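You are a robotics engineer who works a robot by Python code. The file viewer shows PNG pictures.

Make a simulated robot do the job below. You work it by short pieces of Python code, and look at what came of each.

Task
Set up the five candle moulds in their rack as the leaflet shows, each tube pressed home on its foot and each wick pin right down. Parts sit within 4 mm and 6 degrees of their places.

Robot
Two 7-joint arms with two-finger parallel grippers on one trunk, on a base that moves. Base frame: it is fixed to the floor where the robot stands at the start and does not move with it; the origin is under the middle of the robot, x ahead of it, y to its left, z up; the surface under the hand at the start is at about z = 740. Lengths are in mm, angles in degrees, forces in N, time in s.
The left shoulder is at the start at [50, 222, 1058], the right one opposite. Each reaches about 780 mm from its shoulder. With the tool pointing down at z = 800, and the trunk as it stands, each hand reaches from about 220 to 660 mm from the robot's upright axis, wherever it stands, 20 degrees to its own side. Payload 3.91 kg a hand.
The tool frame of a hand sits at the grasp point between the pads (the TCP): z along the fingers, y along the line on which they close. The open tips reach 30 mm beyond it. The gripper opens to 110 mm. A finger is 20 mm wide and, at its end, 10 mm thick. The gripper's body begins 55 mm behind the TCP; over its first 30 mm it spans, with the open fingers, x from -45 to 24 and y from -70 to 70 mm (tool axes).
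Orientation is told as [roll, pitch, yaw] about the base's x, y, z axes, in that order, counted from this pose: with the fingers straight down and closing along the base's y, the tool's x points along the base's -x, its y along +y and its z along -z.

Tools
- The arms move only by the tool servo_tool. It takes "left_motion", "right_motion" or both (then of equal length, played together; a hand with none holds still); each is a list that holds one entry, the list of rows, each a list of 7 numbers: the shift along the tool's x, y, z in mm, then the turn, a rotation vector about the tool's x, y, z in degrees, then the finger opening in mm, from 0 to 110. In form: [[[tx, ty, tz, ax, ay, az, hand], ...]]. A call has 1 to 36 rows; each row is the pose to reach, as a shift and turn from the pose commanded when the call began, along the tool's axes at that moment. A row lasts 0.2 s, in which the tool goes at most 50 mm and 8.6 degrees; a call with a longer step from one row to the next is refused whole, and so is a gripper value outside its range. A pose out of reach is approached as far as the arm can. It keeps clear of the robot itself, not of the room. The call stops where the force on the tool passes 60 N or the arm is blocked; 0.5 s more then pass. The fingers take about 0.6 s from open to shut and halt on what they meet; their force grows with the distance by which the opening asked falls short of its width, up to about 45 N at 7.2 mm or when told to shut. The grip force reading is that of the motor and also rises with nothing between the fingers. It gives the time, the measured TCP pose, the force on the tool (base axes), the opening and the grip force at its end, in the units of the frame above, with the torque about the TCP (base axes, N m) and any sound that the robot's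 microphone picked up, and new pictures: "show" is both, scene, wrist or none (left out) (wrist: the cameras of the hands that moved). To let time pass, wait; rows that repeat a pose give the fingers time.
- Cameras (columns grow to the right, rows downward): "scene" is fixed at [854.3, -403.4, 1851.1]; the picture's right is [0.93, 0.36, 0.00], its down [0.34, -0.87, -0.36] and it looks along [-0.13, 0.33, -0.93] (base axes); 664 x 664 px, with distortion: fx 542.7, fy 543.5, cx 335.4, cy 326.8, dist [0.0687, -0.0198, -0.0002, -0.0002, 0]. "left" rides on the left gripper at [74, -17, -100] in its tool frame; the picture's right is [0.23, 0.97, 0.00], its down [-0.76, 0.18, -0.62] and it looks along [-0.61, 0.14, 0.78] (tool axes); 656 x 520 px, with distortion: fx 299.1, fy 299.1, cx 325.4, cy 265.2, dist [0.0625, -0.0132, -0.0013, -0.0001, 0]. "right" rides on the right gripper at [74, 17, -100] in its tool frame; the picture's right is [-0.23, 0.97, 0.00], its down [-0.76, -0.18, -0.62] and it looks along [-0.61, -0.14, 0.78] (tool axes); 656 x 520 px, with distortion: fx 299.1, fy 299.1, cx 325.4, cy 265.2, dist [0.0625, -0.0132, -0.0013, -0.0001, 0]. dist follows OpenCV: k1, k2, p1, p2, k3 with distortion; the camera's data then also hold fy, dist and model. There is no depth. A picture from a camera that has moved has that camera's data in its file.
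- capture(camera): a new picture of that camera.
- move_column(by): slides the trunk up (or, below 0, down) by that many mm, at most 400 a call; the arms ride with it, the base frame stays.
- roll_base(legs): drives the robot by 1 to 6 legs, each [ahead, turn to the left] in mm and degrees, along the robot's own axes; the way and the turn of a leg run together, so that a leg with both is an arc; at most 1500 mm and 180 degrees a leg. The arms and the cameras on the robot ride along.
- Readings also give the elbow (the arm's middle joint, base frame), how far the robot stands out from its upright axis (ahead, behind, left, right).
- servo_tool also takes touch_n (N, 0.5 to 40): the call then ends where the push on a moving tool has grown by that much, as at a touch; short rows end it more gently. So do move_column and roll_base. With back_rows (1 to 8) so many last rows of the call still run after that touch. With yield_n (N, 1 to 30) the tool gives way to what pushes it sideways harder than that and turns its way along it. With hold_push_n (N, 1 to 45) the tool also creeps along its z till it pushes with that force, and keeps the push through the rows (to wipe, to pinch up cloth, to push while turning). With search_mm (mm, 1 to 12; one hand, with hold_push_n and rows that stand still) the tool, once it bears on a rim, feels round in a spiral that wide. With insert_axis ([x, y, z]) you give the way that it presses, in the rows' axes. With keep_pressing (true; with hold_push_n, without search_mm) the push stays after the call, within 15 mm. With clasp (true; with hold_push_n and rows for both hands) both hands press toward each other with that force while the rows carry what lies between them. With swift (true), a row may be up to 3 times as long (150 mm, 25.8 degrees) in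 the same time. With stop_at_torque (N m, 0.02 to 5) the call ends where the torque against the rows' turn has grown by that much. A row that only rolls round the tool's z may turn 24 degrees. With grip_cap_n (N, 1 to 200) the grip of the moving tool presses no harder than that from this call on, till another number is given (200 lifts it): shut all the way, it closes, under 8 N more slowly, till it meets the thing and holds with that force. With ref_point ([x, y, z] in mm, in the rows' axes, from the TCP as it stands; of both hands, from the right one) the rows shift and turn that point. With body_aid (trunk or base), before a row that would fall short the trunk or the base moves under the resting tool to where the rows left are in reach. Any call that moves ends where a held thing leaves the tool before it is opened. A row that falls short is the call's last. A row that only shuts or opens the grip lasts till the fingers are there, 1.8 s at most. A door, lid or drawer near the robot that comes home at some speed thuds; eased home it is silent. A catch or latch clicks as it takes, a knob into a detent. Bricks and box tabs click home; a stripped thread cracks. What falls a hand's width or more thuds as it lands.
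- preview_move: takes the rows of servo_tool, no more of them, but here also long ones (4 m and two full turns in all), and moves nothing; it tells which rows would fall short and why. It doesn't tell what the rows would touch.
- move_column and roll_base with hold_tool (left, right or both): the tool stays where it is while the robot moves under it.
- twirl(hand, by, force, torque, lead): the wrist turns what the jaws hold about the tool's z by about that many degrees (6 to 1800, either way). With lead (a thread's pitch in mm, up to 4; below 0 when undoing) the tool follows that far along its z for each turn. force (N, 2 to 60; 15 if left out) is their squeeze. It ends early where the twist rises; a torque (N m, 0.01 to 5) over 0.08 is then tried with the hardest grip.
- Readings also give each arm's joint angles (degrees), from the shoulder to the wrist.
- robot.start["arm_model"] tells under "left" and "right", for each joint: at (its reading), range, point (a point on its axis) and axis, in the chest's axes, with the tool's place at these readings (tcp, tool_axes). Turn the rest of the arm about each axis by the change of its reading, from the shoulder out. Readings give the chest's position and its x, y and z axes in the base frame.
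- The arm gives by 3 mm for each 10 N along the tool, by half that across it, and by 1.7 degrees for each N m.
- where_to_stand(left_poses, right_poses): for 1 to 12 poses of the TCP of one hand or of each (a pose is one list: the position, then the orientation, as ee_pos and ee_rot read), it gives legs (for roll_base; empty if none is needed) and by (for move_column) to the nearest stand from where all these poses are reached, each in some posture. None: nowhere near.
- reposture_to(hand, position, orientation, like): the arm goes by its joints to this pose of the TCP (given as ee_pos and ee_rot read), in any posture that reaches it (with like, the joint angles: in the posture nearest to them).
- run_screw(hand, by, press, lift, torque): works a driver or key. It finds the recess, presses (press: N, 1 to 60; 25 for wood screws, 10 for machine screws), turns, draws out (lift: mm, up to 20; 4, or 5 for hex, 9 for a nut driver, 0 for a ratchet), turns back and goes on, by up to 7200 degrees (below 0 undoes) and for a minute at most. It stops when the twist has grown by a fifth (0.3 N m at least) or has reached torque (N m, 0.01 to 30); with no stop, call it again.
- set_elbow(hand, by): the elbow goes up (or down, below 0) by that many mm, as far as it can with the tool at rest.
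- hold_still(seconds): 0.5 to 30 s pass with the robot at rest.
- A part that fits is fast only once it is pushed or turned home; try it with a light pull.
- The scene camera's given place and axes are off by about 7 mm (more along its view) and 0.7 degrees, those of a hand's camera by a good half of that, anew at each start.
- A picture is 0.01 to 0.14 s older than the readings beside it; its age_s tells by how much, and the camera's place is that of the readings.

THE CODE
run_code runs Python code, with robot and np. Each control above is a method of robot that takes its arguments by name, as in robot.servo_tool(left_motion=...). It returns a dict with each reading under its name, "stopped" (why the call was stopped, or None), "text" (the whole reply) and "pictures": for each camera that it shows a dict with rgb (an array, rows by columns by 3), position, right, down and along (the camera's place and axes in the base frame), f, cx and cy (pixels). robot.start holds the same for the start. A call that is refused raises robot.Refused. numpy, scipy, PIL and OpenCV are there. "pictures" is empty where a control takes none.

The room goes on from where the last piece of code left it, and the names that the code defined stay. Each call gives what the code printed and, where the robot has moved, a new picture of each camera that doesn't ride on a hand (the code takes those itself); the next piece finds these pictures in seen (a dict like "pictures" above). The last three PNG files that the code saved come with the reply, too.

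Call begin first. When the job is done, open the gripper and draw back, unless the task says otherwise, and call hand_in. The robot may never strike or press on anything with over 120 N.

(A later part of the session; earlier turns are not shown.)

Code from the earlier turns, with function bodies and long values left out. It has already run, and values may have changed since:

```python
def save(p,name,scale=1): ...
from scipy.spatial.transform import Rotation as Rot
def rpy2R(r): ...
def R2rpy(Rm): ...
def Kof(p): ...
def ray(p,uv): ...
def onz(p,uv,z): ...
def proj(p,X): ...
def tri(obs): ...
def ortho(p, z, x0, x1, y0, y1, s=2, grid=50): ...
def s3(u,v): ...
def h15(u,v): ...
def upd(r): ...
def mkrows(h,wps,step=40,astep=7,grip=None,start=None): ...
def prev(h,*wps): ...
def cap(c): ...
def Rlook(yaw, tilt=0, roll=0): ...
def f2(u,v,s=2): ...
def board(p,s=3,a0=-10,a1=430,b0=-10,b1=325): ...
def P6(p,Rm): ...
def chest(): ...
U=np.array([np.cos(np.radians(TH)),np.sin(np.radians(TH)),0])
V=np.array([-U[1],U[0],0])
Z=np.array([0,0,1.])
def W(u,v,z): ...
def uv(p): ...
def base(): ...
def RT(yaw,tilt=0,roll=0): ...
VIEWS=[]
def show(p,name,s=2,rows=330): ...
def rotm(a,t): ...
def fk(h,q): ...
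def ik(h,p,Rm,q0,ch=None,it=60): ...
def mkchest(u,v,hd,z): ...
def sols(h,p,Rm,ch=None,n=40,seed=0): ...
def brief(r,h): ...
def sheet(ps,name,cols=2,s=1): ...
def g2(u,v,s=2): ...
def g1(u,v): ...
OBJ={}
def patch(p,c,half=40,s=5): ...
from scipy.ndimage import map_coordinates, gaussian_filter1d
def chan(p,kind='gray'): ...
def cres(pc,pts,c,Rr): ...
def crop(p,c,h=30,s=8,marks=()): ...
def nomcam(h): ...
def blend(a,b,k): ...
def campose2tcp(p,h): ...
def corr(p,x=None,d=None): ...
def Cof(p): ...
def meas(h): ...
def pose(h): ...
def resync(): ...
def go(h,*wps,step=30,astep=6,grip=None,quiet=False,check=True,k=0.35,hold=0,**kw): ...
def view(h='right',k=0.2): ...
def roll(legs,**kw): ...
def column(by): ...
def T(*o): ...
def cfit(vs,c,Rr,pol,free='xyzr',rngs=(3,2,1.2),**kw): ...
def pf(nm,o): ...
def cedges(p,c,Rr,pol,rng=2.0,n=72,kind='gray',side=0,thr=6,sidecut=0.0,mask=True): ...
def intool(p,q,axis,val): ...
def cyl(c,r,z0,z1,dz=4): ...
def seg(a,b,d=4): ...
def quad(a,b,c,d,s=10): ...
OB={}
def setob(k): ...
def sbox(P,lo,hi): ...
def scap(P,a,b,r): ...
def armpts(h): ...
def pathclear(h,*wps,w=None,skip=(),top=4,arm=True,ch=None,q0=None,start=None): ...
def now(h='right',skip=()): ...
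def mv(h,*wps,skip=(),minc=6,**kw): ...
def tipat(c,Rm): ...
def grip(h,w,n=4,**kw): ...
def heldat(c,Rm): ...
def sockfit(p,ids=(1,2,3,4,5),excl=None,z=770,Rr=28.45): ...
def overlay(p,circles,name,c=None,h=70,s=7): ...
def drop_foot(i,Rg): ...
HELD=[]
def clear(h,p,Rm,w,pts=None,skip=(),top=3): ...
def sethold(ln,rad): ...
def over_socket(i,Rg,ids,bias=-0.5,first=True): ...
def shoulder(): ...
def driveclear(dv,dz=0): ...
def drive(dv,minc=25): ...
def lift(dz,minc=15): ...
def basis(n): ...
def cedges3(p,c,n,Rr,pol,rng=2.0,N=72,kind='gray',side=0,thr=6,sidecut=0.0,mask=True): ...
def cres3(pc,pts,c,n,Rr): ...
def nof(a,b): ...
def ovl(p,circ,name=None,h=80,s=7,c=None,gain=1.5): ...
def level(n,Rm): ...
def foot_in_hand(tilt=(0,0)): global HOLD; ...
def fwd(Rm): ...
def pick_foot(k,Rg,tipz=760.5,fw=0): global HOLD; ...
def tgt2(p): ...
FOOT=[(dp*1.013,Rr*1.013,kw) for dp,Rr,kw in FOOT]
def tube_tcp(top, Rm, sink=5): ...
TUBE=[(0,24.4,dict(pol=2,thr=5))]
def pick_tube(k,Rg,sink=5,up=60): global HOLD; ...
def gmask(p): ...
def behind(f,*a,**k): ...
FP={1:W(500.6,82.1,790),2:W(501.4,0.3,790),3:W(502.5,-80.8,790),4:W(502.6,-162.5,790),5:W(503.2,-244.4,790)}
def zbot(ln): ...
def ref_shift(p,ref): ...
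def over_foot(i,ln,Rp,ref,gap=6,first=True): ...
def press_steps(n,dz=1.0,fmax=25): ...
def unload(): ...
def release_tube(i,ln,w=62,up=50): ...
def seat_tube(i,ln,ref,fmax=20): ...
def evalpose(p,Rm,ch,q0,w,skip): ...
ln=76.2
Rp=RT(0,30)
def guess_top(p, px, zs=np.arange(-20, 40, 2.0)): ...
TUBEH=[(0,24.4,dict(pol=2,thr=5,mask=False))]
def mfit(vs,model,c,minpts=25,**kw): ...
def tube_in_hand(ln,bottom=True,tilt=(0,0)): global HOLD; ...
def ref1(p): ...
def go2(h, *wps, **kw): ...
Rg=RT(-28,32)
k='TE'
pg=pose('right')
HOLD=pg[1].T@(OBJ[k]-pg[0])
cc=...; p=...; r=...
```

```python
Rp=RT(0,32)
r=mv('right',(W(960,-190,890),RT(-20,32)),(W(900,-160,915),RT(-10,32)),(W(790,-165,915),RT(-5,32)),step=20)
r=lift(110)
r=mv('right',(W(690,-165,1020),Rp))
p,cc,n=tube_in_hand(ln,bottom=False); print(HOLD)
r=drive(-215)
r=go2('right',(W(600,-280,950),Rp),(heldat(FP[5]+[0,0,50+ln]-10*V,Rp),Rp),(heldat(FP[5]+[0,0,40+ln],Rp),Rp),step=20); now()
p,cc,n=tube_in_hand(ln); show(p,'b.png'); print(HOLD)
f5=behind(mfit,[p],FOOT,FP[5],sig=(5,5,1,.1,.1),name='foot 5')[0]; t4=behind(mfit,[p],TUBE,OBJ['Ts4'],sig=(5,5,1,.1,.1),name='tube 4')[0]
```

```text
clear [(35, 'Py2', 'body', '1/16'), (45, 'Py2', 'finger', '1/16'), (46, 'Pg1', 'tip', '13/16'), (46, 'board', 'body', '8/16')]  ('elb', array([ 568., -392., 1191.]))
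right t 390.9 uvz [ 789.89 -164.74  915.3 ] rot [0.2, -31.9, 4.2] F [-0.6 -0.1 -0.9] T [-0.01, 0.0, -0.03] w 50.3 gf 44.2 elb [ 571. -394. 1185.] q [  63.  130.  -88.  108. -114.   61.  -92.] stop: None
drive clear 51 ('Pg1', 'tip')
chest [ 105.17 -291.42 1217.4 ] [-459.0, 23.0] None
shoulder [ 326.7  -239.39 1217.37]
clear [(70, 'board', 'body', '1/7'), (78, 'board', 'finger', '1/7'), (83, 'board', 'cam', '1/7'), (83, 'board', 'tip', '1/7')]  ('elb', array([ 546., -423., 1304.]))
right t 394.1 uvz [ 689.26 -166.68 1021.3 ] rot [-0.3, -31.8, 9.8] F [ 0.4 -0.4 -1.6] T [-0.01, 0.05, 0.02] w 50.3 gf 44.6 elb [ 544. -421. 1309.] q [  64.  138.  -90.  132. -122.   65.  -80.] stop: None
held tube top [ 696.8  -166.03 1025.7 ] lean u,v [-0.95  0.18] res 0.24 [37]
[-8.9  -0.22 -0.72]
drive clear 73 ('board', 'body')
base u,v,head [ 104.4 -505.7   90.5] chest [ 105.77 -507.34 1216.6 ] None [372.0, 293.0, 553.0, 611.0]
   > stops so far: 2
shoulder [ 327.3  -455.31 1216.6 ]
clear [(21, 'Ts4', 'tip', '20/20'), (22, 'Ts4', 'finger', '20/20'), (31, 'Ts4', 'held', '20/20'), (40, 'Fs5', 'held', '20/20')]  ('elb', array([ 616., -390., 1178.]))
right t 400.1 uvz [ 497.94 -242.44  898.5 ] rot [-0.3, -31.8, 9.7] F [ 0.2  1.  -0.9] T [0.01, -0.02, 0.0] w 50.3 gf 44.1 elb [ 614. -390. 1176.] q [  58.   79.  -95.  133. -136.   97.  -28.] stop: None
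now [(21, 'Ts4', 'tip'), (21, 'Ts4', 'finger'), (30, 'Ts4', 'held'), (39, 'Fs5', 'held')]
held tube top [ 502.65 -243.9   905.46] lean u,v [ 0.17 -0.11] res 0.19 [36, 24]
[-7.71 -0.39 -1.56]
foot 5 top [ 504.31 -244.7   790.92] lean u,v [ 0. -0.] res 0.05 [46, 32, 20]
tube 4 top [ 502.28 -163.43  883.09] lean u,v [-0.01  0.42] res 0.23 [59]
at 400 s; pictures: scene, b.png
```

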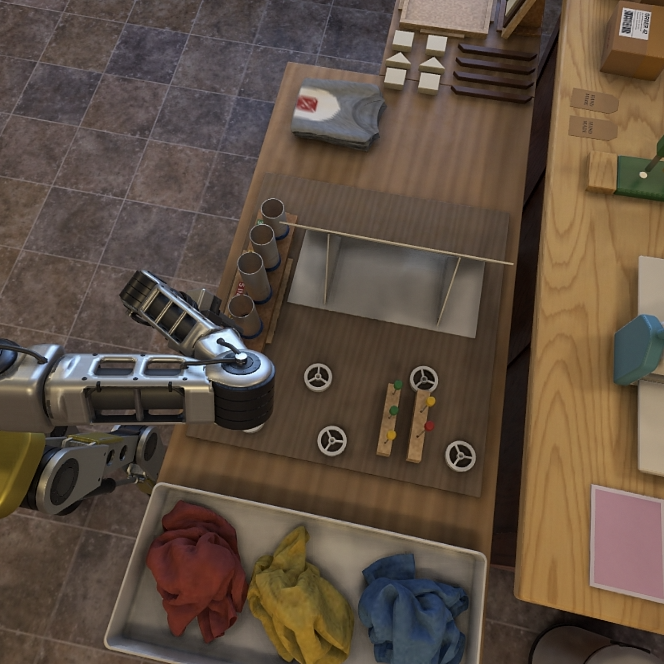

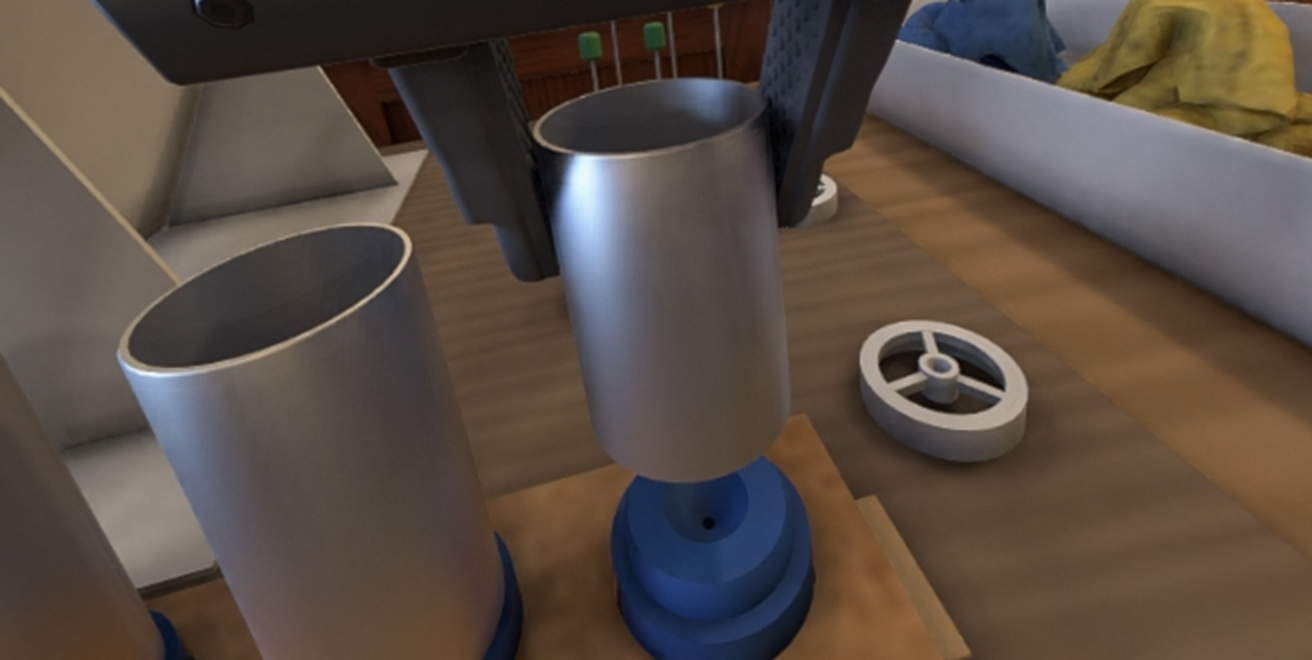

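```python
CAP=[(0,29.25,dict(pol=-1,thr=5)),(0,22.17,dict(pol=1,thr=5))]
w1=mfit([p],CAP,OBJ['W1'],sig=(5,5,1,.1,.1),name='W1')[0]
FP[5]=np.r_[f5[:2],790]; WREL=w1-f5
def ref5(p): return mfit([p],CAP,FP[5]+WREL,sig=(5,5,1,.1,.1),name='ref W1')[0]-WREL-FP[5]
p=over_foot(5,ln,Rp,ref5); s=ref5(p); f=FP[5]+s; cc=p['tcp']+p['R']@HOLD
ovl(p,[(f,Z,21.7,(255,0,0)),(f-10.3*Z,Z,27.65,(255,0,0)),(f-20*Z,Z,28.45,(0,255,0)),(cc-ln*Z,Z,25.1,(255,255,0))],'a.png',h=60,s=6);
p,ok=seat_tube(5,ln,ref5); show(p,'b.png')
```

```text
W1 top [ 555.21 -351.31  761.42] lean u,v [ 0.01 -0.01] res 0.12 [72, 69]
clear [(16, 'Ts4', 'finger', '2/3'), (21, 'Ts4', 'tip', '1/3'), (26, 'rack', 'held', '3/3'), (30, 'Ts4', 'held', '1/3')]  ('elb', array([ 612., -382., 1164.]))
held tube top [ 503.68 -244.86  872.21] lean u,v [-0.09 -0.32] res 0.16 [29, 24]
ref W1 top [ 555.44 -352.43  761.68] lean u,v [0.02 0.01] res 0.12 [72, 68]
err [ 0.74 -1.38 -4.83]
held tube top [ 503.78 -246.03  872.93] lean u,v [ 0.04 -0.44] res 0.21 [30, 24]
ref W1 top [ 555.47 -352.35  761.35] lean u,v [ 0.02 -0.  ] res 0.12 [72, 68]
err [ 0.85 -0.29 -5.89]
held tube top [ 504.73 -245.87  873.2 ] lean u,v [ 0.05 -0.46] res 0.23 [30, 24]
ref W1 top [ 555.3  -352.04  761.52] lean u,v [ 0.03 -0.  ] res 0.11 [72, 68]
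err [-0.26 -0.18 -5.98]
ref W1 top [ 555.3  -352.04  761.52] lean u,v [ 0.03 -0.  ] res 0.11 [72, 68]
right t 404.3 uvz [ 498.69 -246.42  849.6 ] rot [0.4, -31.8, 9.5] F [ 0.3  1.5 -1.1] T [-0.02, 0.04, -0.01] w 50.3 gf 44.3 elb [ 611. -374. 1158.] q [  58.   76. -103.  127. -141.   90.  -24.] stop: None
   > heard: snap
bottom z 780.3
0 z 849.4 F [-0.3  1.4  3. ] None []
1 z 850.7 F [ 0.5 -1.4  8.9] None []
2 z 850.7 F [-0.5 -1.6 11.9] None []
3 z 850.7 F [-0.9 -1.1 14.5] None []
4 z 850.6 F [-0.1 -2.7 19.7] None []
5 z 850.6 F [ 0.7 -2.5 21.9] None []
held tube top [ 504.16 -245.33  856.41] lean u,v [-0.23 -0.41] res 0.17 [32, 24]
ref W1 top [ 555.7  -351.56  761.2 ] lean u,v [ 0.19 -0.  ] res 0.12 [72, 70]
bottom rel foot top [ -0.34   0.16 -10.48]
at 409 s; pictures: scene, a.png, b.png
```

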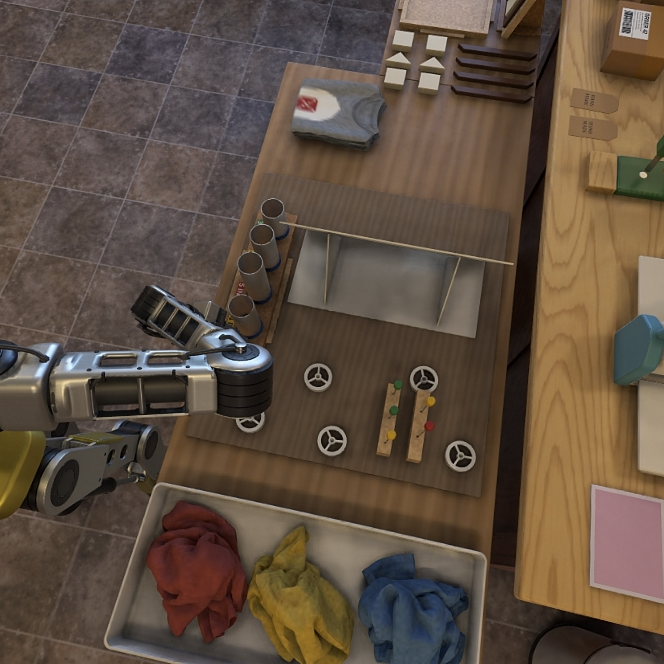

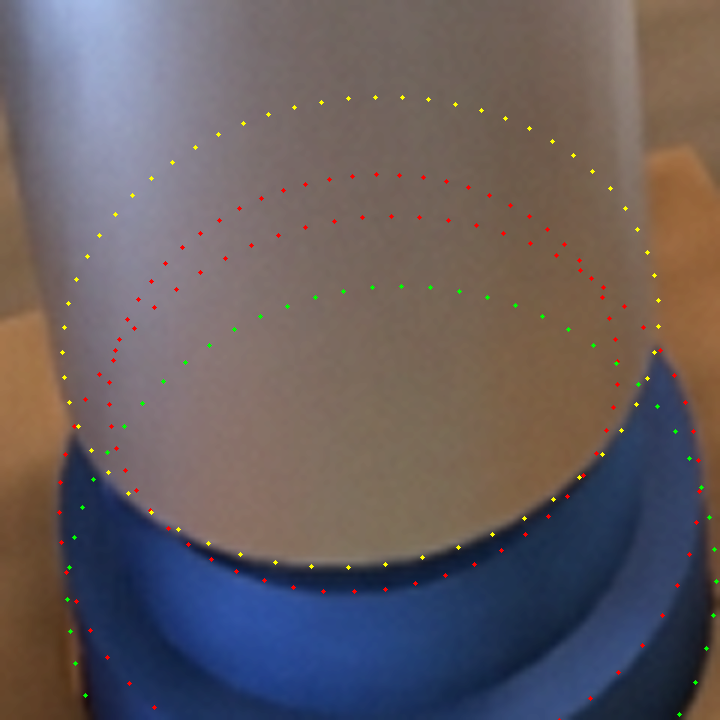

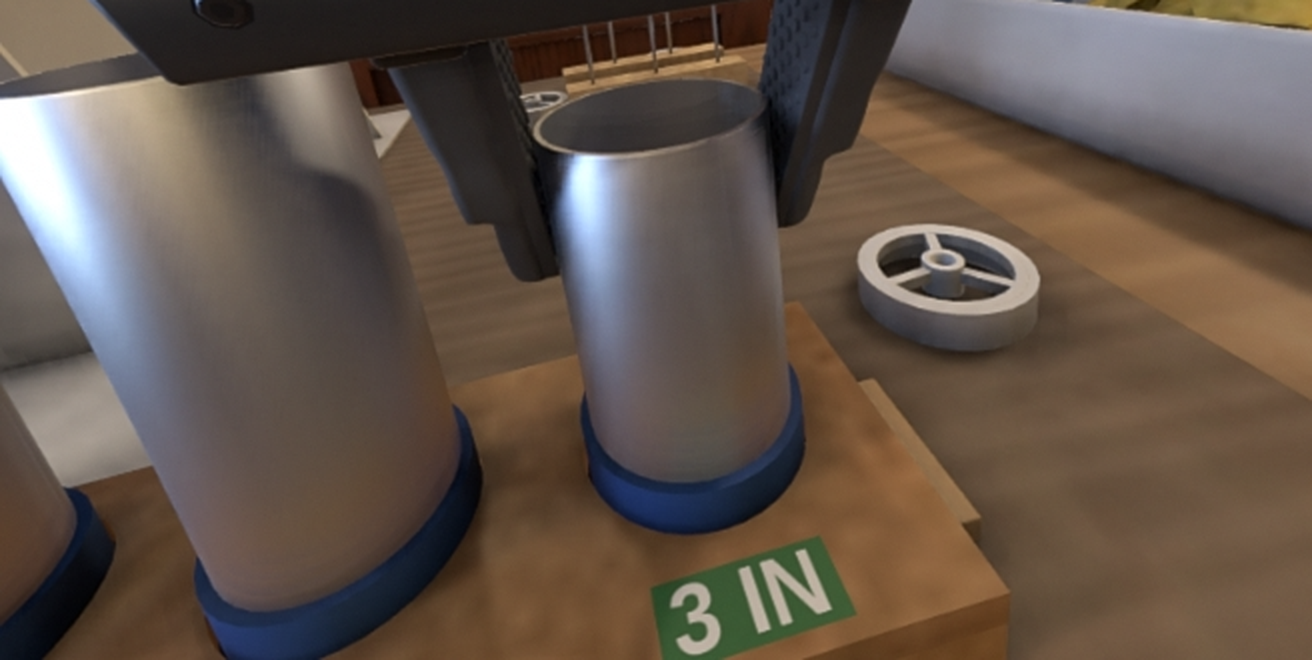

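```python
p=release_tube(5,ln,w=60,up=55); show(p,'a.png')
def spoke(p,c,n=Z):
    pc=corr(p); img=chan(p); a,b,n=basis(n); th=np.radians(np.arange(0,360,1.)); rs=np.arange(10,20,1.)
    P=c+rs[:,None,None]*(np.cos(th)[None,:,None]*a+np.sin(th)[None,:,None]*b)
    q=proj(pc,P.reshape(-1,3)); v=map_coordinates(img,[q[:,1],q[:,0]],order=1).reshape(len(rs),-1)
    v=v.reshape(len(rs),3,120).min(1)
    sc=np.zeros(120)
    for r_,row in zip(rs,v): sc+=gaussian_filter1d(row,np.degrees(1.4/r_),mode='wrap')
    i=np.argmax(sc); y=sc[[(i-1)%120,i,(i+1)%120]]; return (i+0.5*(y[0]-y[2])/(y[0]-2*y[1]+y[2]))%120
SP={}
for k,ids in dict(W1=(4,6,10),W2=(0,4,5),W3=(4,5,6),W4=(1,0),W5=(2,3)).items():
    a=[spoke(VIEWS[i],mfit([VIEWS[i]],CAP,OBJ[k],sig=(2,2,.3,.1,.1),name=k)[0]) for i in ids]; SP[k]=np.mean(a); print(k,np.round(a,1),'turn needed',round((30.5-SP[k]+60)%120-60,1))
def cap_tcp(top,Rm,fw=0):
    t=np.degrees(np.arccos(-Rm[2,2])); c=np.array(top,float); c[2]+=-12.5+2+10*np.sin(np.radians(t)); return tipat(c,Rm)+fw*fwd(Rm)
res=[]
for vs in (-450,-380):
  for zs in (950,1000):
    for yaw in (35,45,55):
      for tilt in (33,38,44):
        Rm=RT(yaw,tilt); ch=mkchest(105.5,vs-52,90.5,zs); t=cap_tcp(OBJ['W5'],Rm,3)
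        ok,q,m,c,e=evalpose(t,Rm,ch,[60,95,-115,30,-60,42,-165],70,('W5',))
        if ok: res.append((round(c[0][0]),vs,zs,yaw,tilt,np.round(q),np.round(e),[(round(a),b,d) for a,b,d in c]))
for x in sorted(res,key=lambda a:-a[0])[:6]: print(x)
res=[]
for vs in (-240,):
  for zs in (1050,):
    for yaw in (-120,-105,-90,-75,-60,-45,45,60,75,90):
      for tilt in (0,8,15):
        Rm=RT(yaw,tilt); ch=mkchest(105.5,vs-52,90.5,zs); t=cap_tcp(OBJ['W4'],Rm)
        ok,q,m,c,e=evalpose(t,Rm,ch,[60,95,-115,30,-60,62,-135-yaw],68,('W4',))
        if ok: res.append((round(c[0][0]),vs,zs,yaw,tilt,np.round(q),np.round(e),[(round(a),b,d) for a,b,d in c]))
for x in sorted(res,key=lambda a:-a[0])[:8]: print(x)
```

```text
unload F [-2.2 -0.9  2.2]
unload F [-1.4  0.   2.1]
unload F [-2.5  1.2 -0.8]
right t 412.2 uvz [ 499.25 -244.89  849.5 ] rot [-0.2, -32.4, 9.8] F [-0.9 -0.3  0.7] T [0.02, -0.01, 0.01] w 60.4 gf 0.0 elb [ 611. -376. 1158.] q [  58.   75. -103.  126. -141.   91.  -24.] stop: None
tube 5 top [ 505.08 -244.55  856.06] lean u,v [-0.18  0.32] res 0.17 [48]
W1 top [ 553.14 -351.31  760.53] lean u,v [-0. -0.] res 0.09 [60, 59]
W1 top [ 553.32 -351.34  760.51] lean u,v [-0.01  0.  ] res 0.09 [72, 67]
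W1 top [ 552.74 -351.42  760.57] lean u,v [0. 0.] res 0.1 [72, 69]
W1 [97.2 96.7 97.1] turn needed 53.5
W2 top [ 725.72 -362.45  760.53] lean u,v [ 0.01 -0.  ] res 0.08 [72, 71]
W2 top [ 725.82 -362.56  760.58] lean u,v [-0. -0.] res 0.08 [72, 69]
W2 top [ 725.85 -362.6   760.62] lean u,v [0. 0.] res 0.1 [72, 68]
W2 [7.5 7.2 7.4] turn needed 23.2
W3 top [ 669.43 -239.4   760.6 ] lean u,v [0. 0.] res 0.12 [62, 66]
W3 top [ 669.26 -239.24  760.6 ] lean u,v [ 0. -0.] res 0.1 [72, 67]
W3 top [ 669.35 -239.36  760.54] lean u,v [-0.  0.] res 0.12 [72, 68]
W3 [98.1 97.8 98. ] turn needed 52.5
W4 top [ 887.33 -198.54  760.61] lean u,v [-0.01 -0.  ] res 0.08 [60, 60]
W4 top [ 886.38 -199.25  760.54] lean u,v [ 0. -0.] res 0.11 [41, 43]
W4 [110.6 110.8] turn needed 39.8
W5 top [ 980.33 -338.5   760.57] lean u,v [-0.  0.] res 0.08 [72, 71]
W5 top [ 980.28 -338.48  760.57] lean u,v [ 0. -0.] res 0.08 [72, 71]
W5 [2.3 2.3] turn needed 28.2
code80:15: RuntimeWarning: invalid value encountered in arccos
  t=np.degrees(np.arccos(-Rm[2,2])); c=np.array(top,float); c[2]+=-12.5+2+10*np.sin(np.radians(t)); return tipat(c,Rm)+fw*fwd(Rm)
numpy/linalg/_linalg.py:2431: RuntimeWarning: invalid value encountered in det
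  r = _umath_linalg.det(a, signature=signature)
Traceback (most recent call last):
  File "code80", line 31, in <module>
    ok,q,m,c,e=evalpose(t,Rm,ch,[60,95,-115,30,-60,62,-135-yaw],68,('W4',))
               ~~~~~~~~^^^^^^^^^^^^^^^^^^^^^^^^^^^^^^^^^^^^^^^^^^^^^^^^^^^^
  File "code68", line 4, in evalpose
    q,ok,pts=ik('right',p,Rm,q0,ch)
             ~~^^^^^^^^^^^^^^^^^^^^
  File "code16", line 16, in ik
    e=np.r_[(pt-pp)/300,Rot.from_matrix(Rt@RR.T).as_rotvec()]
                        ~~~~~~~~~~~~~~~^^^^^^^^^
numpy.linalg.LinAlgError: SVD did not converge
at 413 s; pictures: scene, a.png
```

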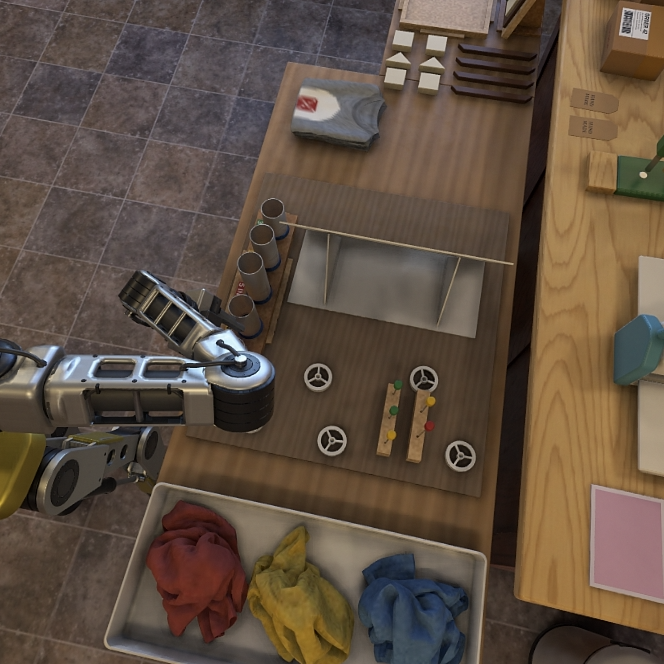

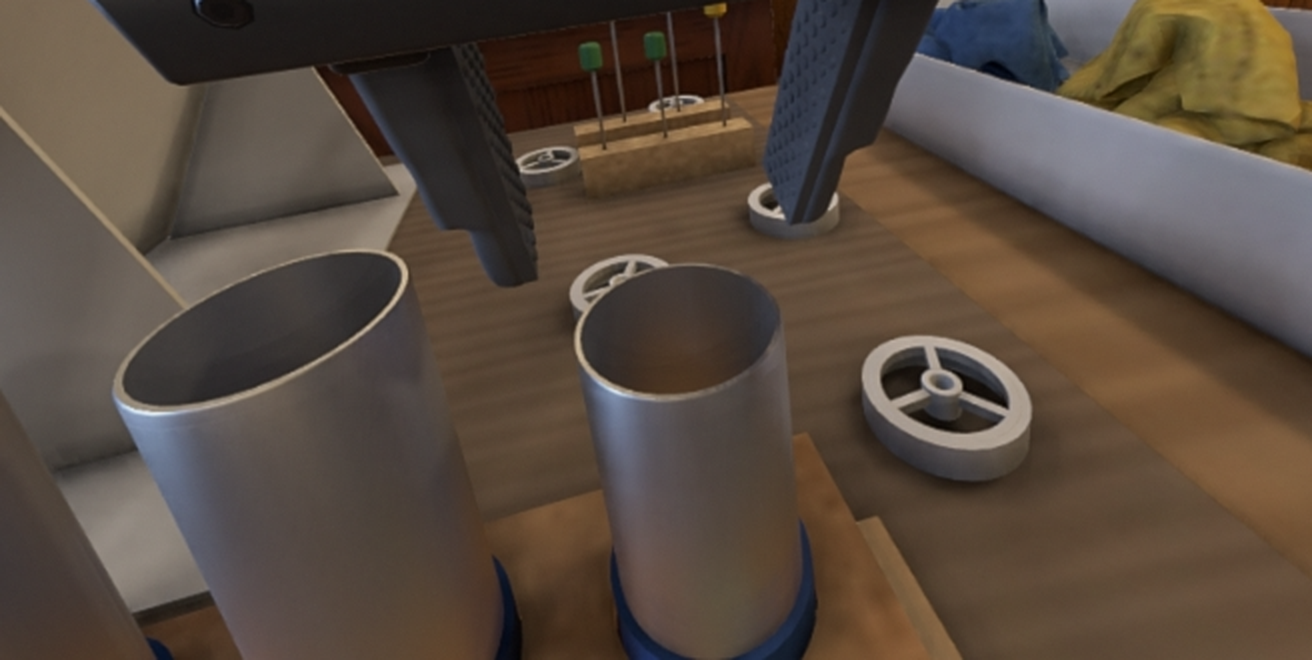

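```python
def cap_tcp(top,Rm,fw=0):
    t=np.degrees(np.arccos(np.clip(-Rm[2,2],-1,1))); c=np.array(top,float); c[2]+=-12.5+2+10*np.sin(np.radians(t)); return tipat(c,Rm)+fw*fwd(Rm)
res=[]
for vs in (-420,):
  for zs in (930,):
    for yaw in (15,25,35,45):
      for tilt in (38,45,52,60):
        for flip in (0,1):
          Rm=RT(yaw,tilt)@(np.diag([-1.,-1,1]) if flip else np.eye(3)); ch=mkchest(105.5,vs-52,90.5,zs); t=cap_tcp(OBJ['W5'],Rm)
          ok,q,m,c,e=evalpose(t,Rm,ch,[60,95,-115,30,-60,42,-165+180*flip],70,('W5',))
          if ok: res.append((round(c[0][0]),vs,zs,yaw,tilt,flip,np.round(q),np.round(e),[(round(a),b,d) for a,b,d in c]))
for x in sorted(res,key=lambda a:-a[0])[:5]: print(x)
res=[]
for vs in (-240,):
  for zs in (1030,):
    for yaw in (-120,-105,-90,-75,-60,-45,-30,45,60,75,90):
      for tilt in (0,8,15):
        Rm=RT(yaw,tilt); ch=mkchest(105.5,vs-52,90.5,zs); t=cap_tcp(OBJ['W4'],Rm)
        ok,q,m,c,e=evalpose(t,Rm,ch,[60,95,-115,30,-60,62,np.clip(-135-yaw,-170,170)],68,('W4',))
        if ok: res.append((round(c[0][0]),vs,zs,yaw,tilt,np.round(q),np.round(e),[(round(a),b,d) for a,b,d in c]))
for x in sorted(res,key=lambda a:-a[0])[:8]: print(x)
for h in ('right','left'):
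  for yaw,tilt in ((90,0),(90,15),(90,30)):
    r=robot.where_to_stand(**{h+'_poses':[P6(W(980,-338,790),RT(yaw,tilt))]}); print(h,yaw,tilt,r['legs'],r['by'])
```

```text
(11, -420, 930, 45, 38, 1, array([ 82., 114., -91.,  44., -64.,  53., -31.]), array([ 609., -518.,  943.]), [(11, 'Pr', 'body'), (13, 'blk2', 'finger'), (18, 'Pr', 'finger')])
(8, -420, 930, 45, 45, 1, array([ 87., 119., -95.,  52., -62.,  44., -32.]), array([ 599., -544.,  936.]), [(8, 'blk2', 'finger'), (11, 'Pr', 'body'), (14, 'blk2', 'body')])
(3, -420, 930, 45, 52, 1, array([ 93., 123., -98.,  57., -63.,  38., -34.]), array([ 589., -563.,  918.]), [(3, 'blk2', 'finger'), (5, 'blk2', 'body'), (11, 'Pr', 'body')])
(1, -420, 930, 35, 38, 1, array([ 75., 116., -90.,  53., -69.,  46., -12.]), array([ 604., -527.,  959.]), [(1, 'Pr', 'body'), (8, 'Pr', 'finger'), (12, 'blk2', 'bump')])
(1, -420, 930, 35, 45, 1, array([ 78., 121., -94.,  61., -70.,  36., -10.]), array([ 595., -549.,  957.]), [(1, 'Pr', 'body'), (5, 'blk2', 'bump'), (8, 'Pr', 'finger')])
(22, -240, 1030, -90, 15, array([ 66.,  95., -97.,  34., -76.,  82., -62.]), array([ 626., -245., 1031.]), [(22, 'board', 'cam'), (23, 'blk1', 'tip'), (24, 'blk1', 'finger')])
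(20, -240, 1030, -105, 15, array([  62.,   86., -102.,   14.,  -64.,   87.,  -58.]), array([ 622., -203., 1007.]), [(20, 'blk2', 'tip'), (21, 'blk2', 'finger'), (33, 'blk1', 'tip')])
(20, -240, 1030, -90, 8, array([  69.,   99., -101.,   37.,  -70.,   78.,  -64.]), array([ 624., -266., 1037.]), [(20, 'blk1', 'finger'), (22, 'blk1', 'tip'), (27, 'blk2', 'finger')])
(18, -240, 1030, -105, 8, array([  69.,   96., -103.,   31.,  -66.,   80.,  -53.]), array([ 625., -252., 1031.]), [(18, 'blk2', 'finger'), (19, 'blk2', 'tip'), (29, 'Pg1', 'bump')])
(15, -240, 1030, -105, 0, array([  75.,  104., -105.,   40.,  -64.,   74.,  -53.]), array([ 622., -288., 1039.]), [(15, 'blk2', 'finger'), (17, 'blk2', 'tip'), (19, 'Py2', 'bump')])
(15, -240, 1030, -90, 0, array([  75.,  104., -105.,   40.,  -64.,   74.,  -68.]), array([ 622., -288., 1039.]), [(15, 'Pg1', 'body'), (16, 'blk1', 'finger'), (19, 'blk1', 'tip')])
(12, -240, 1030, -75, 15, array([ 64., 100., -95.,  44., -79.,  77., -71.]), array([ 624., -268., 1043.]), [(12, 'blk1', 'finger'), (13, 'blk1', 'tip'), (24, 'Pg1', 'body')])
(10, -240, 1030, -120, 8, array([  68.,   92., -107.,   22.,  -58.,   83.,  -43.]), array([ 625., -234., 1022.]), [(10, 'blk2', 'finger'), (11, 'blk2', 'tip'), (31, 'Pg1', 'bump')])
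right 90 0 None None
right 90 15 [[0.0, 51.3], [-960.5, 0.0], [0.0, 8.7]] -200.0
right 90 30 [[0.0, 48.4], [-903.1, 0.0], [0.0, 11.6]] -200.0
left 90 0 [[0.0, 56.3], [-1081.7, 0.0], [0.0, -116.3]] -200.0
left 90 15 [[0.0, 56.3], [-1081.7, 0.0], [0.0, -116.3]] -200.0
left 90 30 [[0.0, 54.0], [-1020.1, 0.0], [0.0, -114.0]] -200.0
at 413 s; pictures: scene
```

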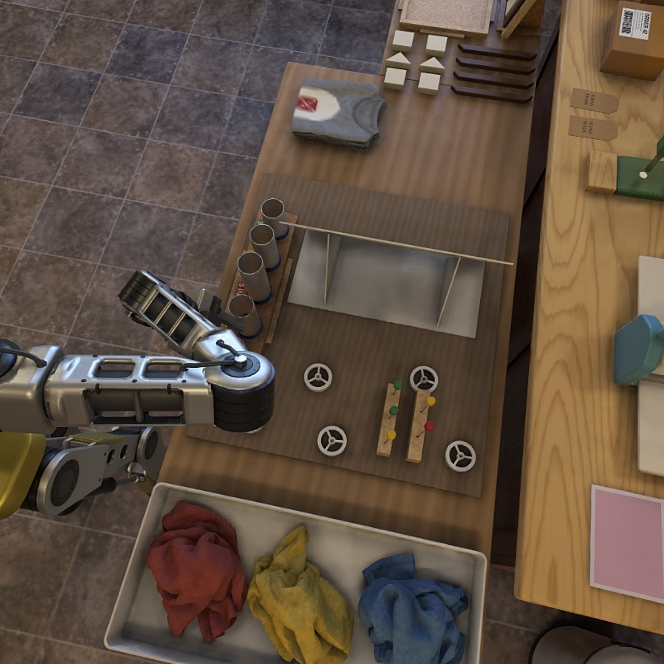

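```python
SPT=30.5
def cap_in_hand(tilt=(0,0)):
    global HOLD,HN,HSP
    p=view(); m=[(0,29.25,dict(pol=-1,thr=5,mask=False)),(0,22.17,dict(pol=1,thr=5,mask=False))]
    cc,n=mfit([p],m,p['tcp']+p['R']@HOLD,tilt=tilt,sig=(5,5,2,3,2),name='held cap',minpts=60); HOLD=p['R'].T@(cc-p['tcp']); HN=p['R'].T@n
    s=spoke(p,cc,n); HSP=p['R'].T@(np.cos(np.radians(s))*U+np.sin(np.radians(s))*V); print('   spoke',round(s,1),'HOLD',HOLD); return p,cc,n
def pick_cap(k,Rg,up=40):
    global HOLD
    fw=min(4,np.degrees(np.arccos(np.clip(-Rg[2,2],-1,1)))/6)
    mv('right',(cap_tcp(OBJ[k],Rg,fw)+[0,0,20],Rg),skip=(k,),step=12,touch_n=6,quiet=True)
    p=view(); cc,n=mfit([p],CAP,OBJ[k],sig=(5,5,1,.3,.3),name=k); OBJ[k]=cc
    r=mv('right',(cap_tcp(cc,Rg,fw),Rg),step=5,touch_n=5,skip=(k,))
    r=grip('right',0,grip_cap_n=12,n=2); assert 55<r['right_width']<60.5
    r=grip('right',0,grip_cap_n=30,n=2)
    pg=pose('right'); HOLD=pg[1].T@(cc-pg[0]); OB.pop(k); sethold(12.5,29.3)
    go('right',(pg[0]+[0,0,10],Rg),step=4,quiet=True); cap_in_hand()
    mv('right',(pg[0]+[0,0,up],Rg),step=10,quiet=True); return cap_in_hand()
def capR(Rm):
    # nearest orientation to Rm that holds the cap level with a spoke on target
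    R1=level(Rm@HN,Rm); s=R1@HSP; a=np.degrees(np.arctan2(s@V,s@U)); d=(SPT-a+60)%120-60
    return Rot.from_euler('z',d,degrees=True).as_matrix()@R1
Rg=RT(66.5,12)
r=go2('right',(W(510,-280,930),RT(0,25)),(W(545,-340,900),RT(40,15)),(cap_tcp(OBJ['W1'],Rg)+[0,0,55],Rg),grip=74); now()
p,cc,n=pick_cap('W1',Rg); show(p,'a.png')
```

```text
clear [(22, 'Ts4', 'tip', '1/15'), (25, 'Ts5', 'tip', '8/15'), (30, 'Ts4', 'finger', '1/15'), (40, 'Ts5', 'finger', '12/15')]  ('elb', array([ 614., -521., 1269.]))
right t 416.6 uvz [ 550.08 -356.93  836.9 ] rot [0.0, -11.8, 76.0] F [ 0.6  0.5 -0.8] T [0.0, -0.04, 0.03] w 74.5 gf 0.1 elb [ 615. -512. 1270.] q [  42.  110. -109.  129. -153.   29.  -98.] stop: None
now [(46, 'W1', 'tip'), (51, 'rack', 'tip'), (54, 'Ts5', 'tip'), (54, 'Ts5', 'finger')]
clear [(31, 'rack', 'tip', '3/3'), (45, 'rack', 'finger', '3/3'), (48, 'Ts5', 'body', '3/3'), (51, 'Fs5', 'tip', '3/3')]  ('elb', array([ 622., -495., 1243.]))
W1 top [ 553.22 -349.88  761.4 ] lean u,v [0.04 0.06] res 0.21 [72, 67]
clear [(31, 'rack', 'tip', '1/2'), (33, 'rack', 'finger', '2/2'), (46, 'Ts5', 'body', '2/2'), (49, 'Fs5', 'finger', '2/2')]  ('elb', array([ 624., -487., 1226.]))
right t 419.8 uvz [ 552.52 -353.29  782.  ] rot [0.0, -11.9, 76.0] F [ 0.8 -0.3  0.1] T [-0.04, -0.03, 0.02] w 74.5 gf 0.1 elb [ 622. -492. 1226.] q [  53.  101. -124.  120. -163.   28.  -88.] stop: None
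right t 421.5 uvz [ 552.14 -353.13  782.8 ] rot [-0.2, -12.2, 76.4] F [0.5 0.1 0.6] T [0.01, 0.03, 0.02] w 57.4 gf 10.5 elb [ 624. -488. 1222.] q [  53.  100. -124.  120. -164.   29.  -88.] stop: None
right t 422.0 uvz [ 552.14 -353.13  782.8 ] rot [-0.2, -12.2, 76.4] F [-0.  -0.1 -0.4] T [-0.01, 0.01, -0.01] w 56.8 gf 25.9 elb [ 624. -488. 1222.] q [  53.  100. -124.  120. -164.   29.  -88.] stop: None
held cap top [ 553.93 -349.93  771.58] lean u,v [ 0.22 -0.11] res 0.24 [71, 67]
   spoke 97.7 HOLD [ 0.41 -0.3  21.34]
clear [(32, 'rack', 'held', '1/2'), (34, 'rack', 'tip', '1/2'), (48, 'Ts5', 'body', '1/2'), (51, 'rack', 'finger', '1/2')]  ('elb', array([ 618., -516., 1255.]))
held cap top [ 553.7  -350.25  800.83] lean u,v [ 0.66 -0.14] res 0.22 [63, 67]
   spoke 98.0 HOLD [ 0.53 -0.34 21.2 ]
at 424 s; pictures: scene, a.png
```

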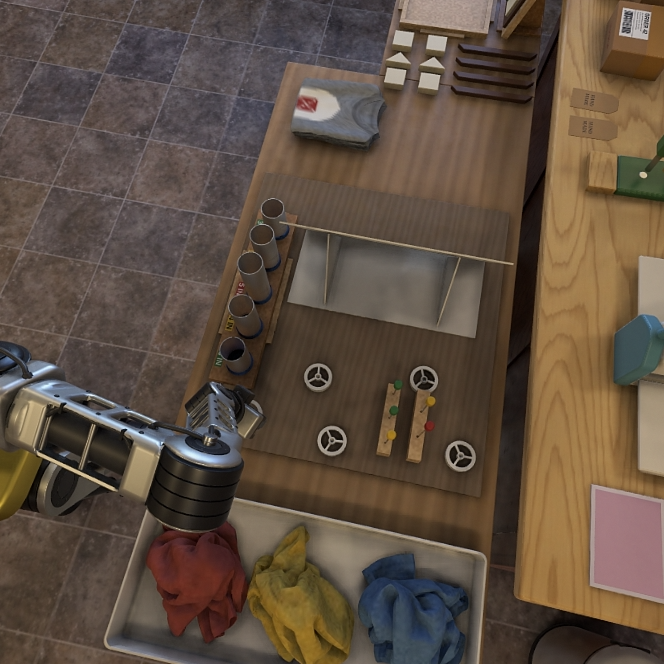

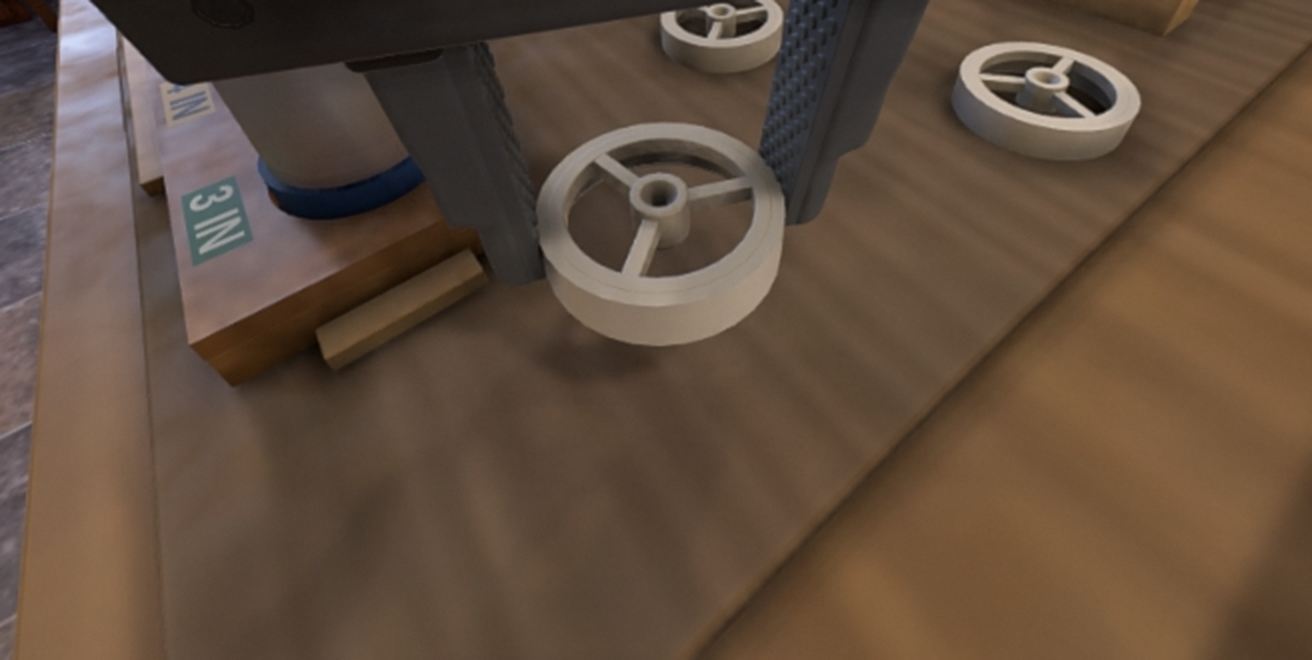

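```python
Rp=capR(RT(0,12)); print(R2rpy(Rp))
TT={1:W(500.9,82.8,855.8),2:W(501.2,1.0,881.3),3:W(502.0,-80.5,906.8),4:W(503,-163.2,881.3),5:W(504.6,-244.8,855.8)}
r=go2('right',(W(565,-345,900),RT(40,12)),(heldat(TT[5]+[0,0,55]-25*V,Rp),Rp),(heldat(TT[5]+[0,0,50],Rp),Rp),step=20); now()
p,cc,n=cap_in_hand(); show(p,'a.png')
t5=behind(mfit,[p],TUBE,TT[5],sig=(5,5,1,.1,.1),name='tube 5')[0]; t4=mfit([p],TUBE,TT[4],sig=(5,5,1,.1,.1),name='tube 4')[0]
```

```text
[ -0.65 -12.08   8.83]
clear [(23, 'Ts4', 'tip', '15/15'), (29, 'Ts5', 'tip', '9/15'), (30, 'Ts4', 'held', '15/15'), (30, 'Ts5', 'held', '10/15')]  ('elb', array([ 628., -455., 1213.]))
right t 427.3 uvz [ 502.11 -245.37  925.8 ] rot [-0.6, -11.8, 8.7] F [-0.  -0.6  0.3] T [0.02, 0.03, 0.0] w 56.8 gf 25.9 elb [ 628. -460. 1216.] q [  60.   95.  -85.  133. -114.   78.  -45.] stop: None
now [(23, 'Ts4', 'tip'), (30, 'Ts4', 'held'), (37, 'Ts5', 'held'), (39, 'Ts5', 'tip')]
held cap top [ 504.75 -245.08  905.96] lean u,v [0.44 0.19] res 0.2 [61, 67]
   spoke 30.0 HOLD [ 0.84 -0.05 20.74]
tube 5 top [ 503.05 -245.18  855.4 ] lean u,v [-0.  0.] res 0.31 [24]
Traceback (most recent call last):
  File "code83", line 6, in <module>
    t5=behind(mfit,[p],TUBE,TT[5],sig=(5,5,1,.1,.1),name='tube 5')[0]; t4=mfit([p],TUBE,TT[4],sig=(5,5,1,.1,.1),name='tube 4')[0]
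       ~~~~~~^^^^^^^^^^^^^^^^^^^^^^^^^^^^^^^^^^^^^^^^^^^^^^^^^^^^^
  File "code59", line 13, in behind
    try: return f(*a,**k)
                ~^^^^^^^^
  File "code72", line 10, in mfit
    if npts<minpts: raise RuntimeError('fit lost: %d points'%npts)
                    ^^^^^^^^^^^^^^^^^^^^^^^^^^^^^^^^^^^^^^^^^^^^^^
RuntimeError: fit lost: 24 points
at 427 s; pictures: scene, a.png
```

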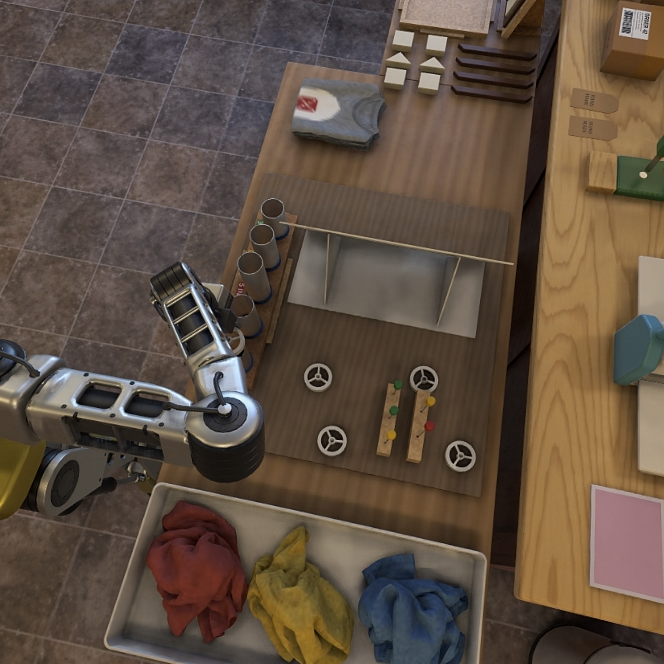

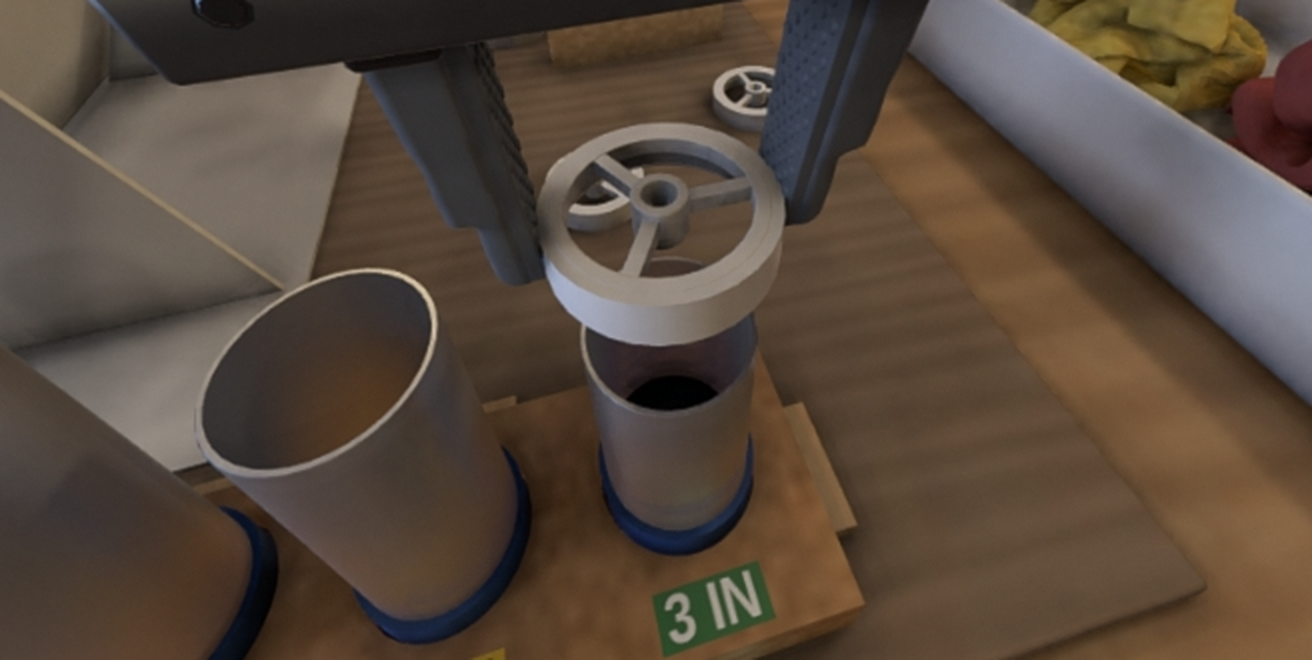

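```python
LN={1:76.2,2:101.6,3:127.,4:101.6,5:76.2}
def mould(i): return [(0,24.4,dict(pol=2,thr=3)),(LN[i],25.15,dict(pol=1,kind='blue',thr=4,side=-1,sidecut=0.2))]
def findtube(p,i,show_=None):
    cc,n=behind(mfit,[p],mould(i),TT[i],sig=(5,5,0.7,.1,.1),name='tube %d'%i,minpts=20)
    return cc
t5=findtube(p,5); t4=findtube(p,4)
def over_tube(i,Rp,ref=None,gap=5):
    mv('right',(heldat(TT[i]+[0,0,12.5+gap],Rp),Rp),step=12,skip=('Ts%d'%i,),quiet=True)
    for it in range(4):
        p,cc,n=cap_in_hand(); t=findtube(p,i)
        if ref is not None: t2=ref(p); print('   by ref',uv(t2)); t=(t+t2)/2
        e=t-(cc-12.5*n); print('err',uv(e))
        if np.linalg.norm(e[:2])<0.5 or it==3: break
        go('right',(p['tcp']+np.r_[e[:2]*0.75,0],p['R']),quiet=True)
    return p,t
TT[5]=np.r_[t5[:2],855.8]
p,t=over_tube(5,Rp); cc=p['tcp']+p['R']@HOLD
ovl(p,[(cc,Z,29.25,(255,0,0)),(t,Z,24.4,(0,255,0)),(t-76.2*Z,Z,25.15,(0,255,0))],'a.png',h=110,s=5,c=proj(corr(p),t-20*Z)[0]);
```

```text
tube 5 top [ 503.25 -245.16  854.95] lean u,v [-0. -0.] res 0.16 [25, 26]
tube 4 top [ 502.09 -163.29  880.81] lean u,v [0.11 0.04] res 0.16 [69, 26]
clear [(17, 'Ts4', 'finger', '3/3'), (19, 'Ts4', 'tip', '3/3'), (28, 'Ts4', 'held', '2/3'), (64, 'Ts4', 'body', '3/3')]  ('elb', array([ 626., -442., 1205.]))
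held cap top [ 503.33 -245.18  872.87] lean u,v [-0.03  0.3 ] res 0.23 [61, 70]
   spoke 30.1 HOLD [ 0.65 -0.16 21.11]
tube 5 top [ 502.88 -245.06  855.82] lean u,v [0. 0.] res 0.02 [26]
err [-0.45  0.19 -4.55]
at 428 s; pictures: scene, a.png
```

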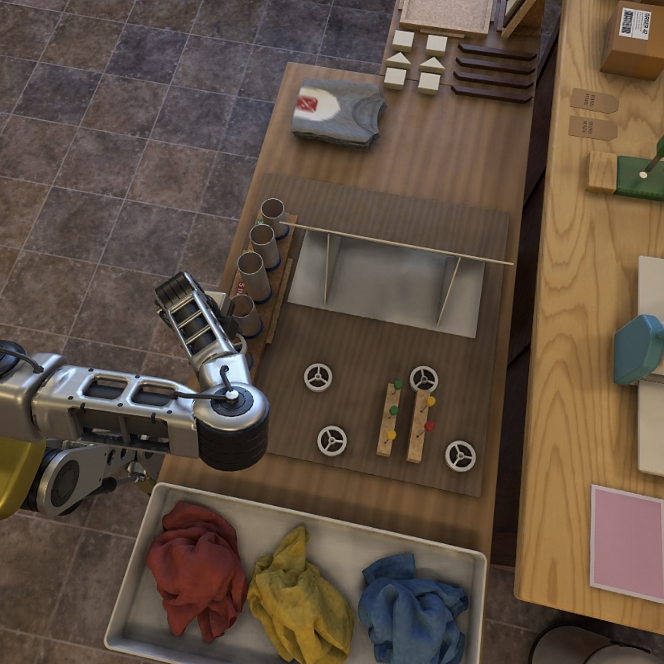

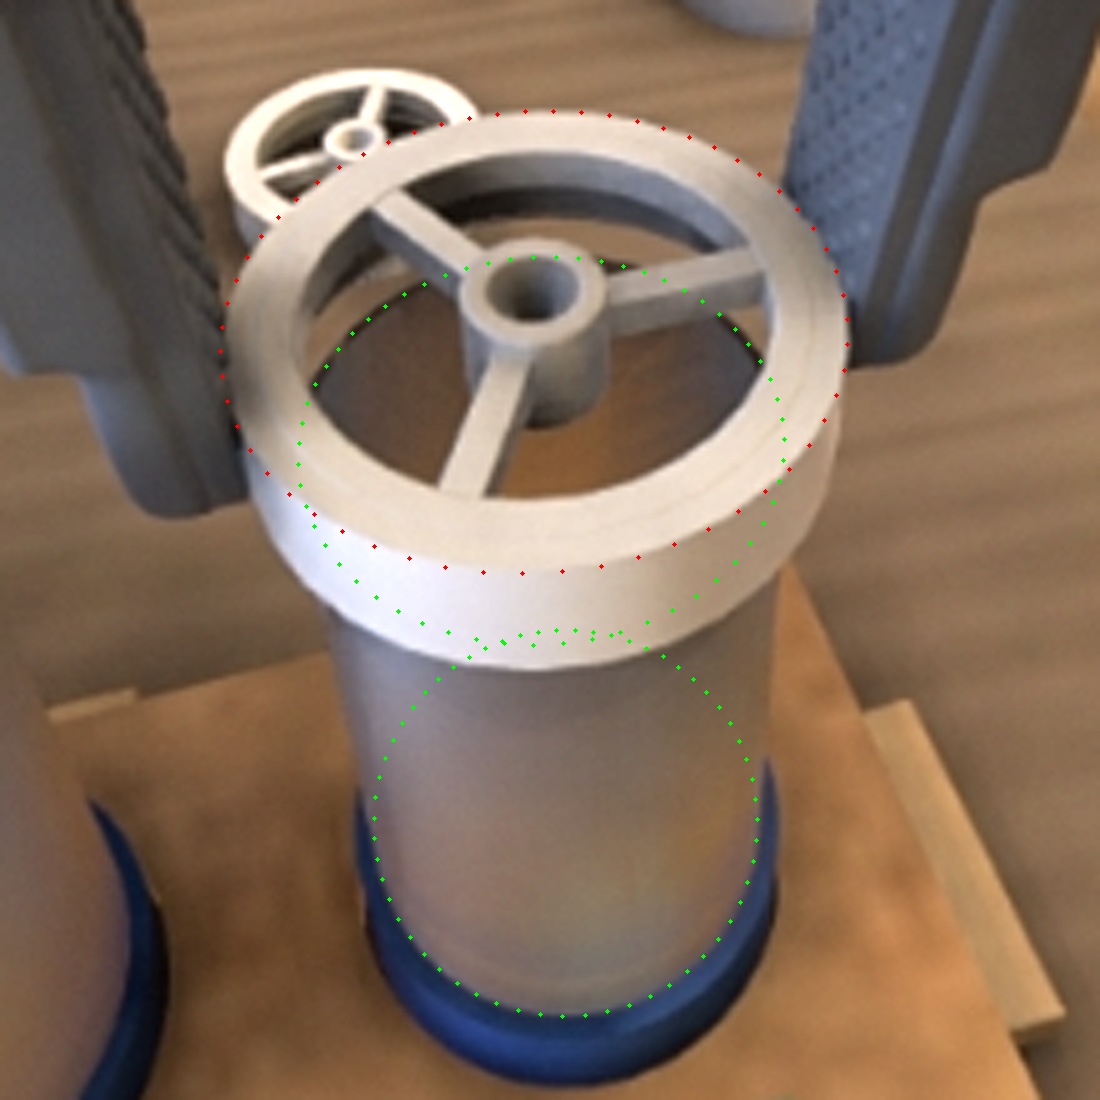

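```python
def seat_cap(i):
    p0,R1=pose('right'); z0=(p0+R1@HOLD)[2]
    r=go('right',(p0+[0,0,TT[i][2]+1-z0],R1),step=1.5,touch_n=4)
    p,cc,n=cap_in_hand(); t=findtube(p,i); print('cap top above rim',uv(cc-t)); return p,cc,n,t
p,cc,n,t=seat_cap(5); show(p,'a.png')
```

```text
right t 431.2 uvz [ 499.64 -245.56  881.9 ] rot [-0.5, -12.2, 8.7] F [-0.6  0.7  0.9] T [0.0, 0.03, -0.01] w 56.8 gf 26.7 elb [ 628. -436. 1202.] q [  55.   90.  -89.  129. -122.   73.  -41.] stop: stopped in row 11 (right hand): the force on the tool changed by as much as was asked; the commanded pose now lies on the row's line, as far along as the tool got
held cap top [ 503.1  -245.83  861.2 ] lean u,v [0.01 0.28] res 0.24 [59, 70]
   spoke 29.5 HOLD [ 0.79 -0.1  20.87]
tube 5 top [ 503.67 -246.16  855.86] lean u,v [0. 0.] res 0.14 [26]
cap top above rim [-0.57  0.32  5.34]
at 431 s; pictures: scene, a.png
```

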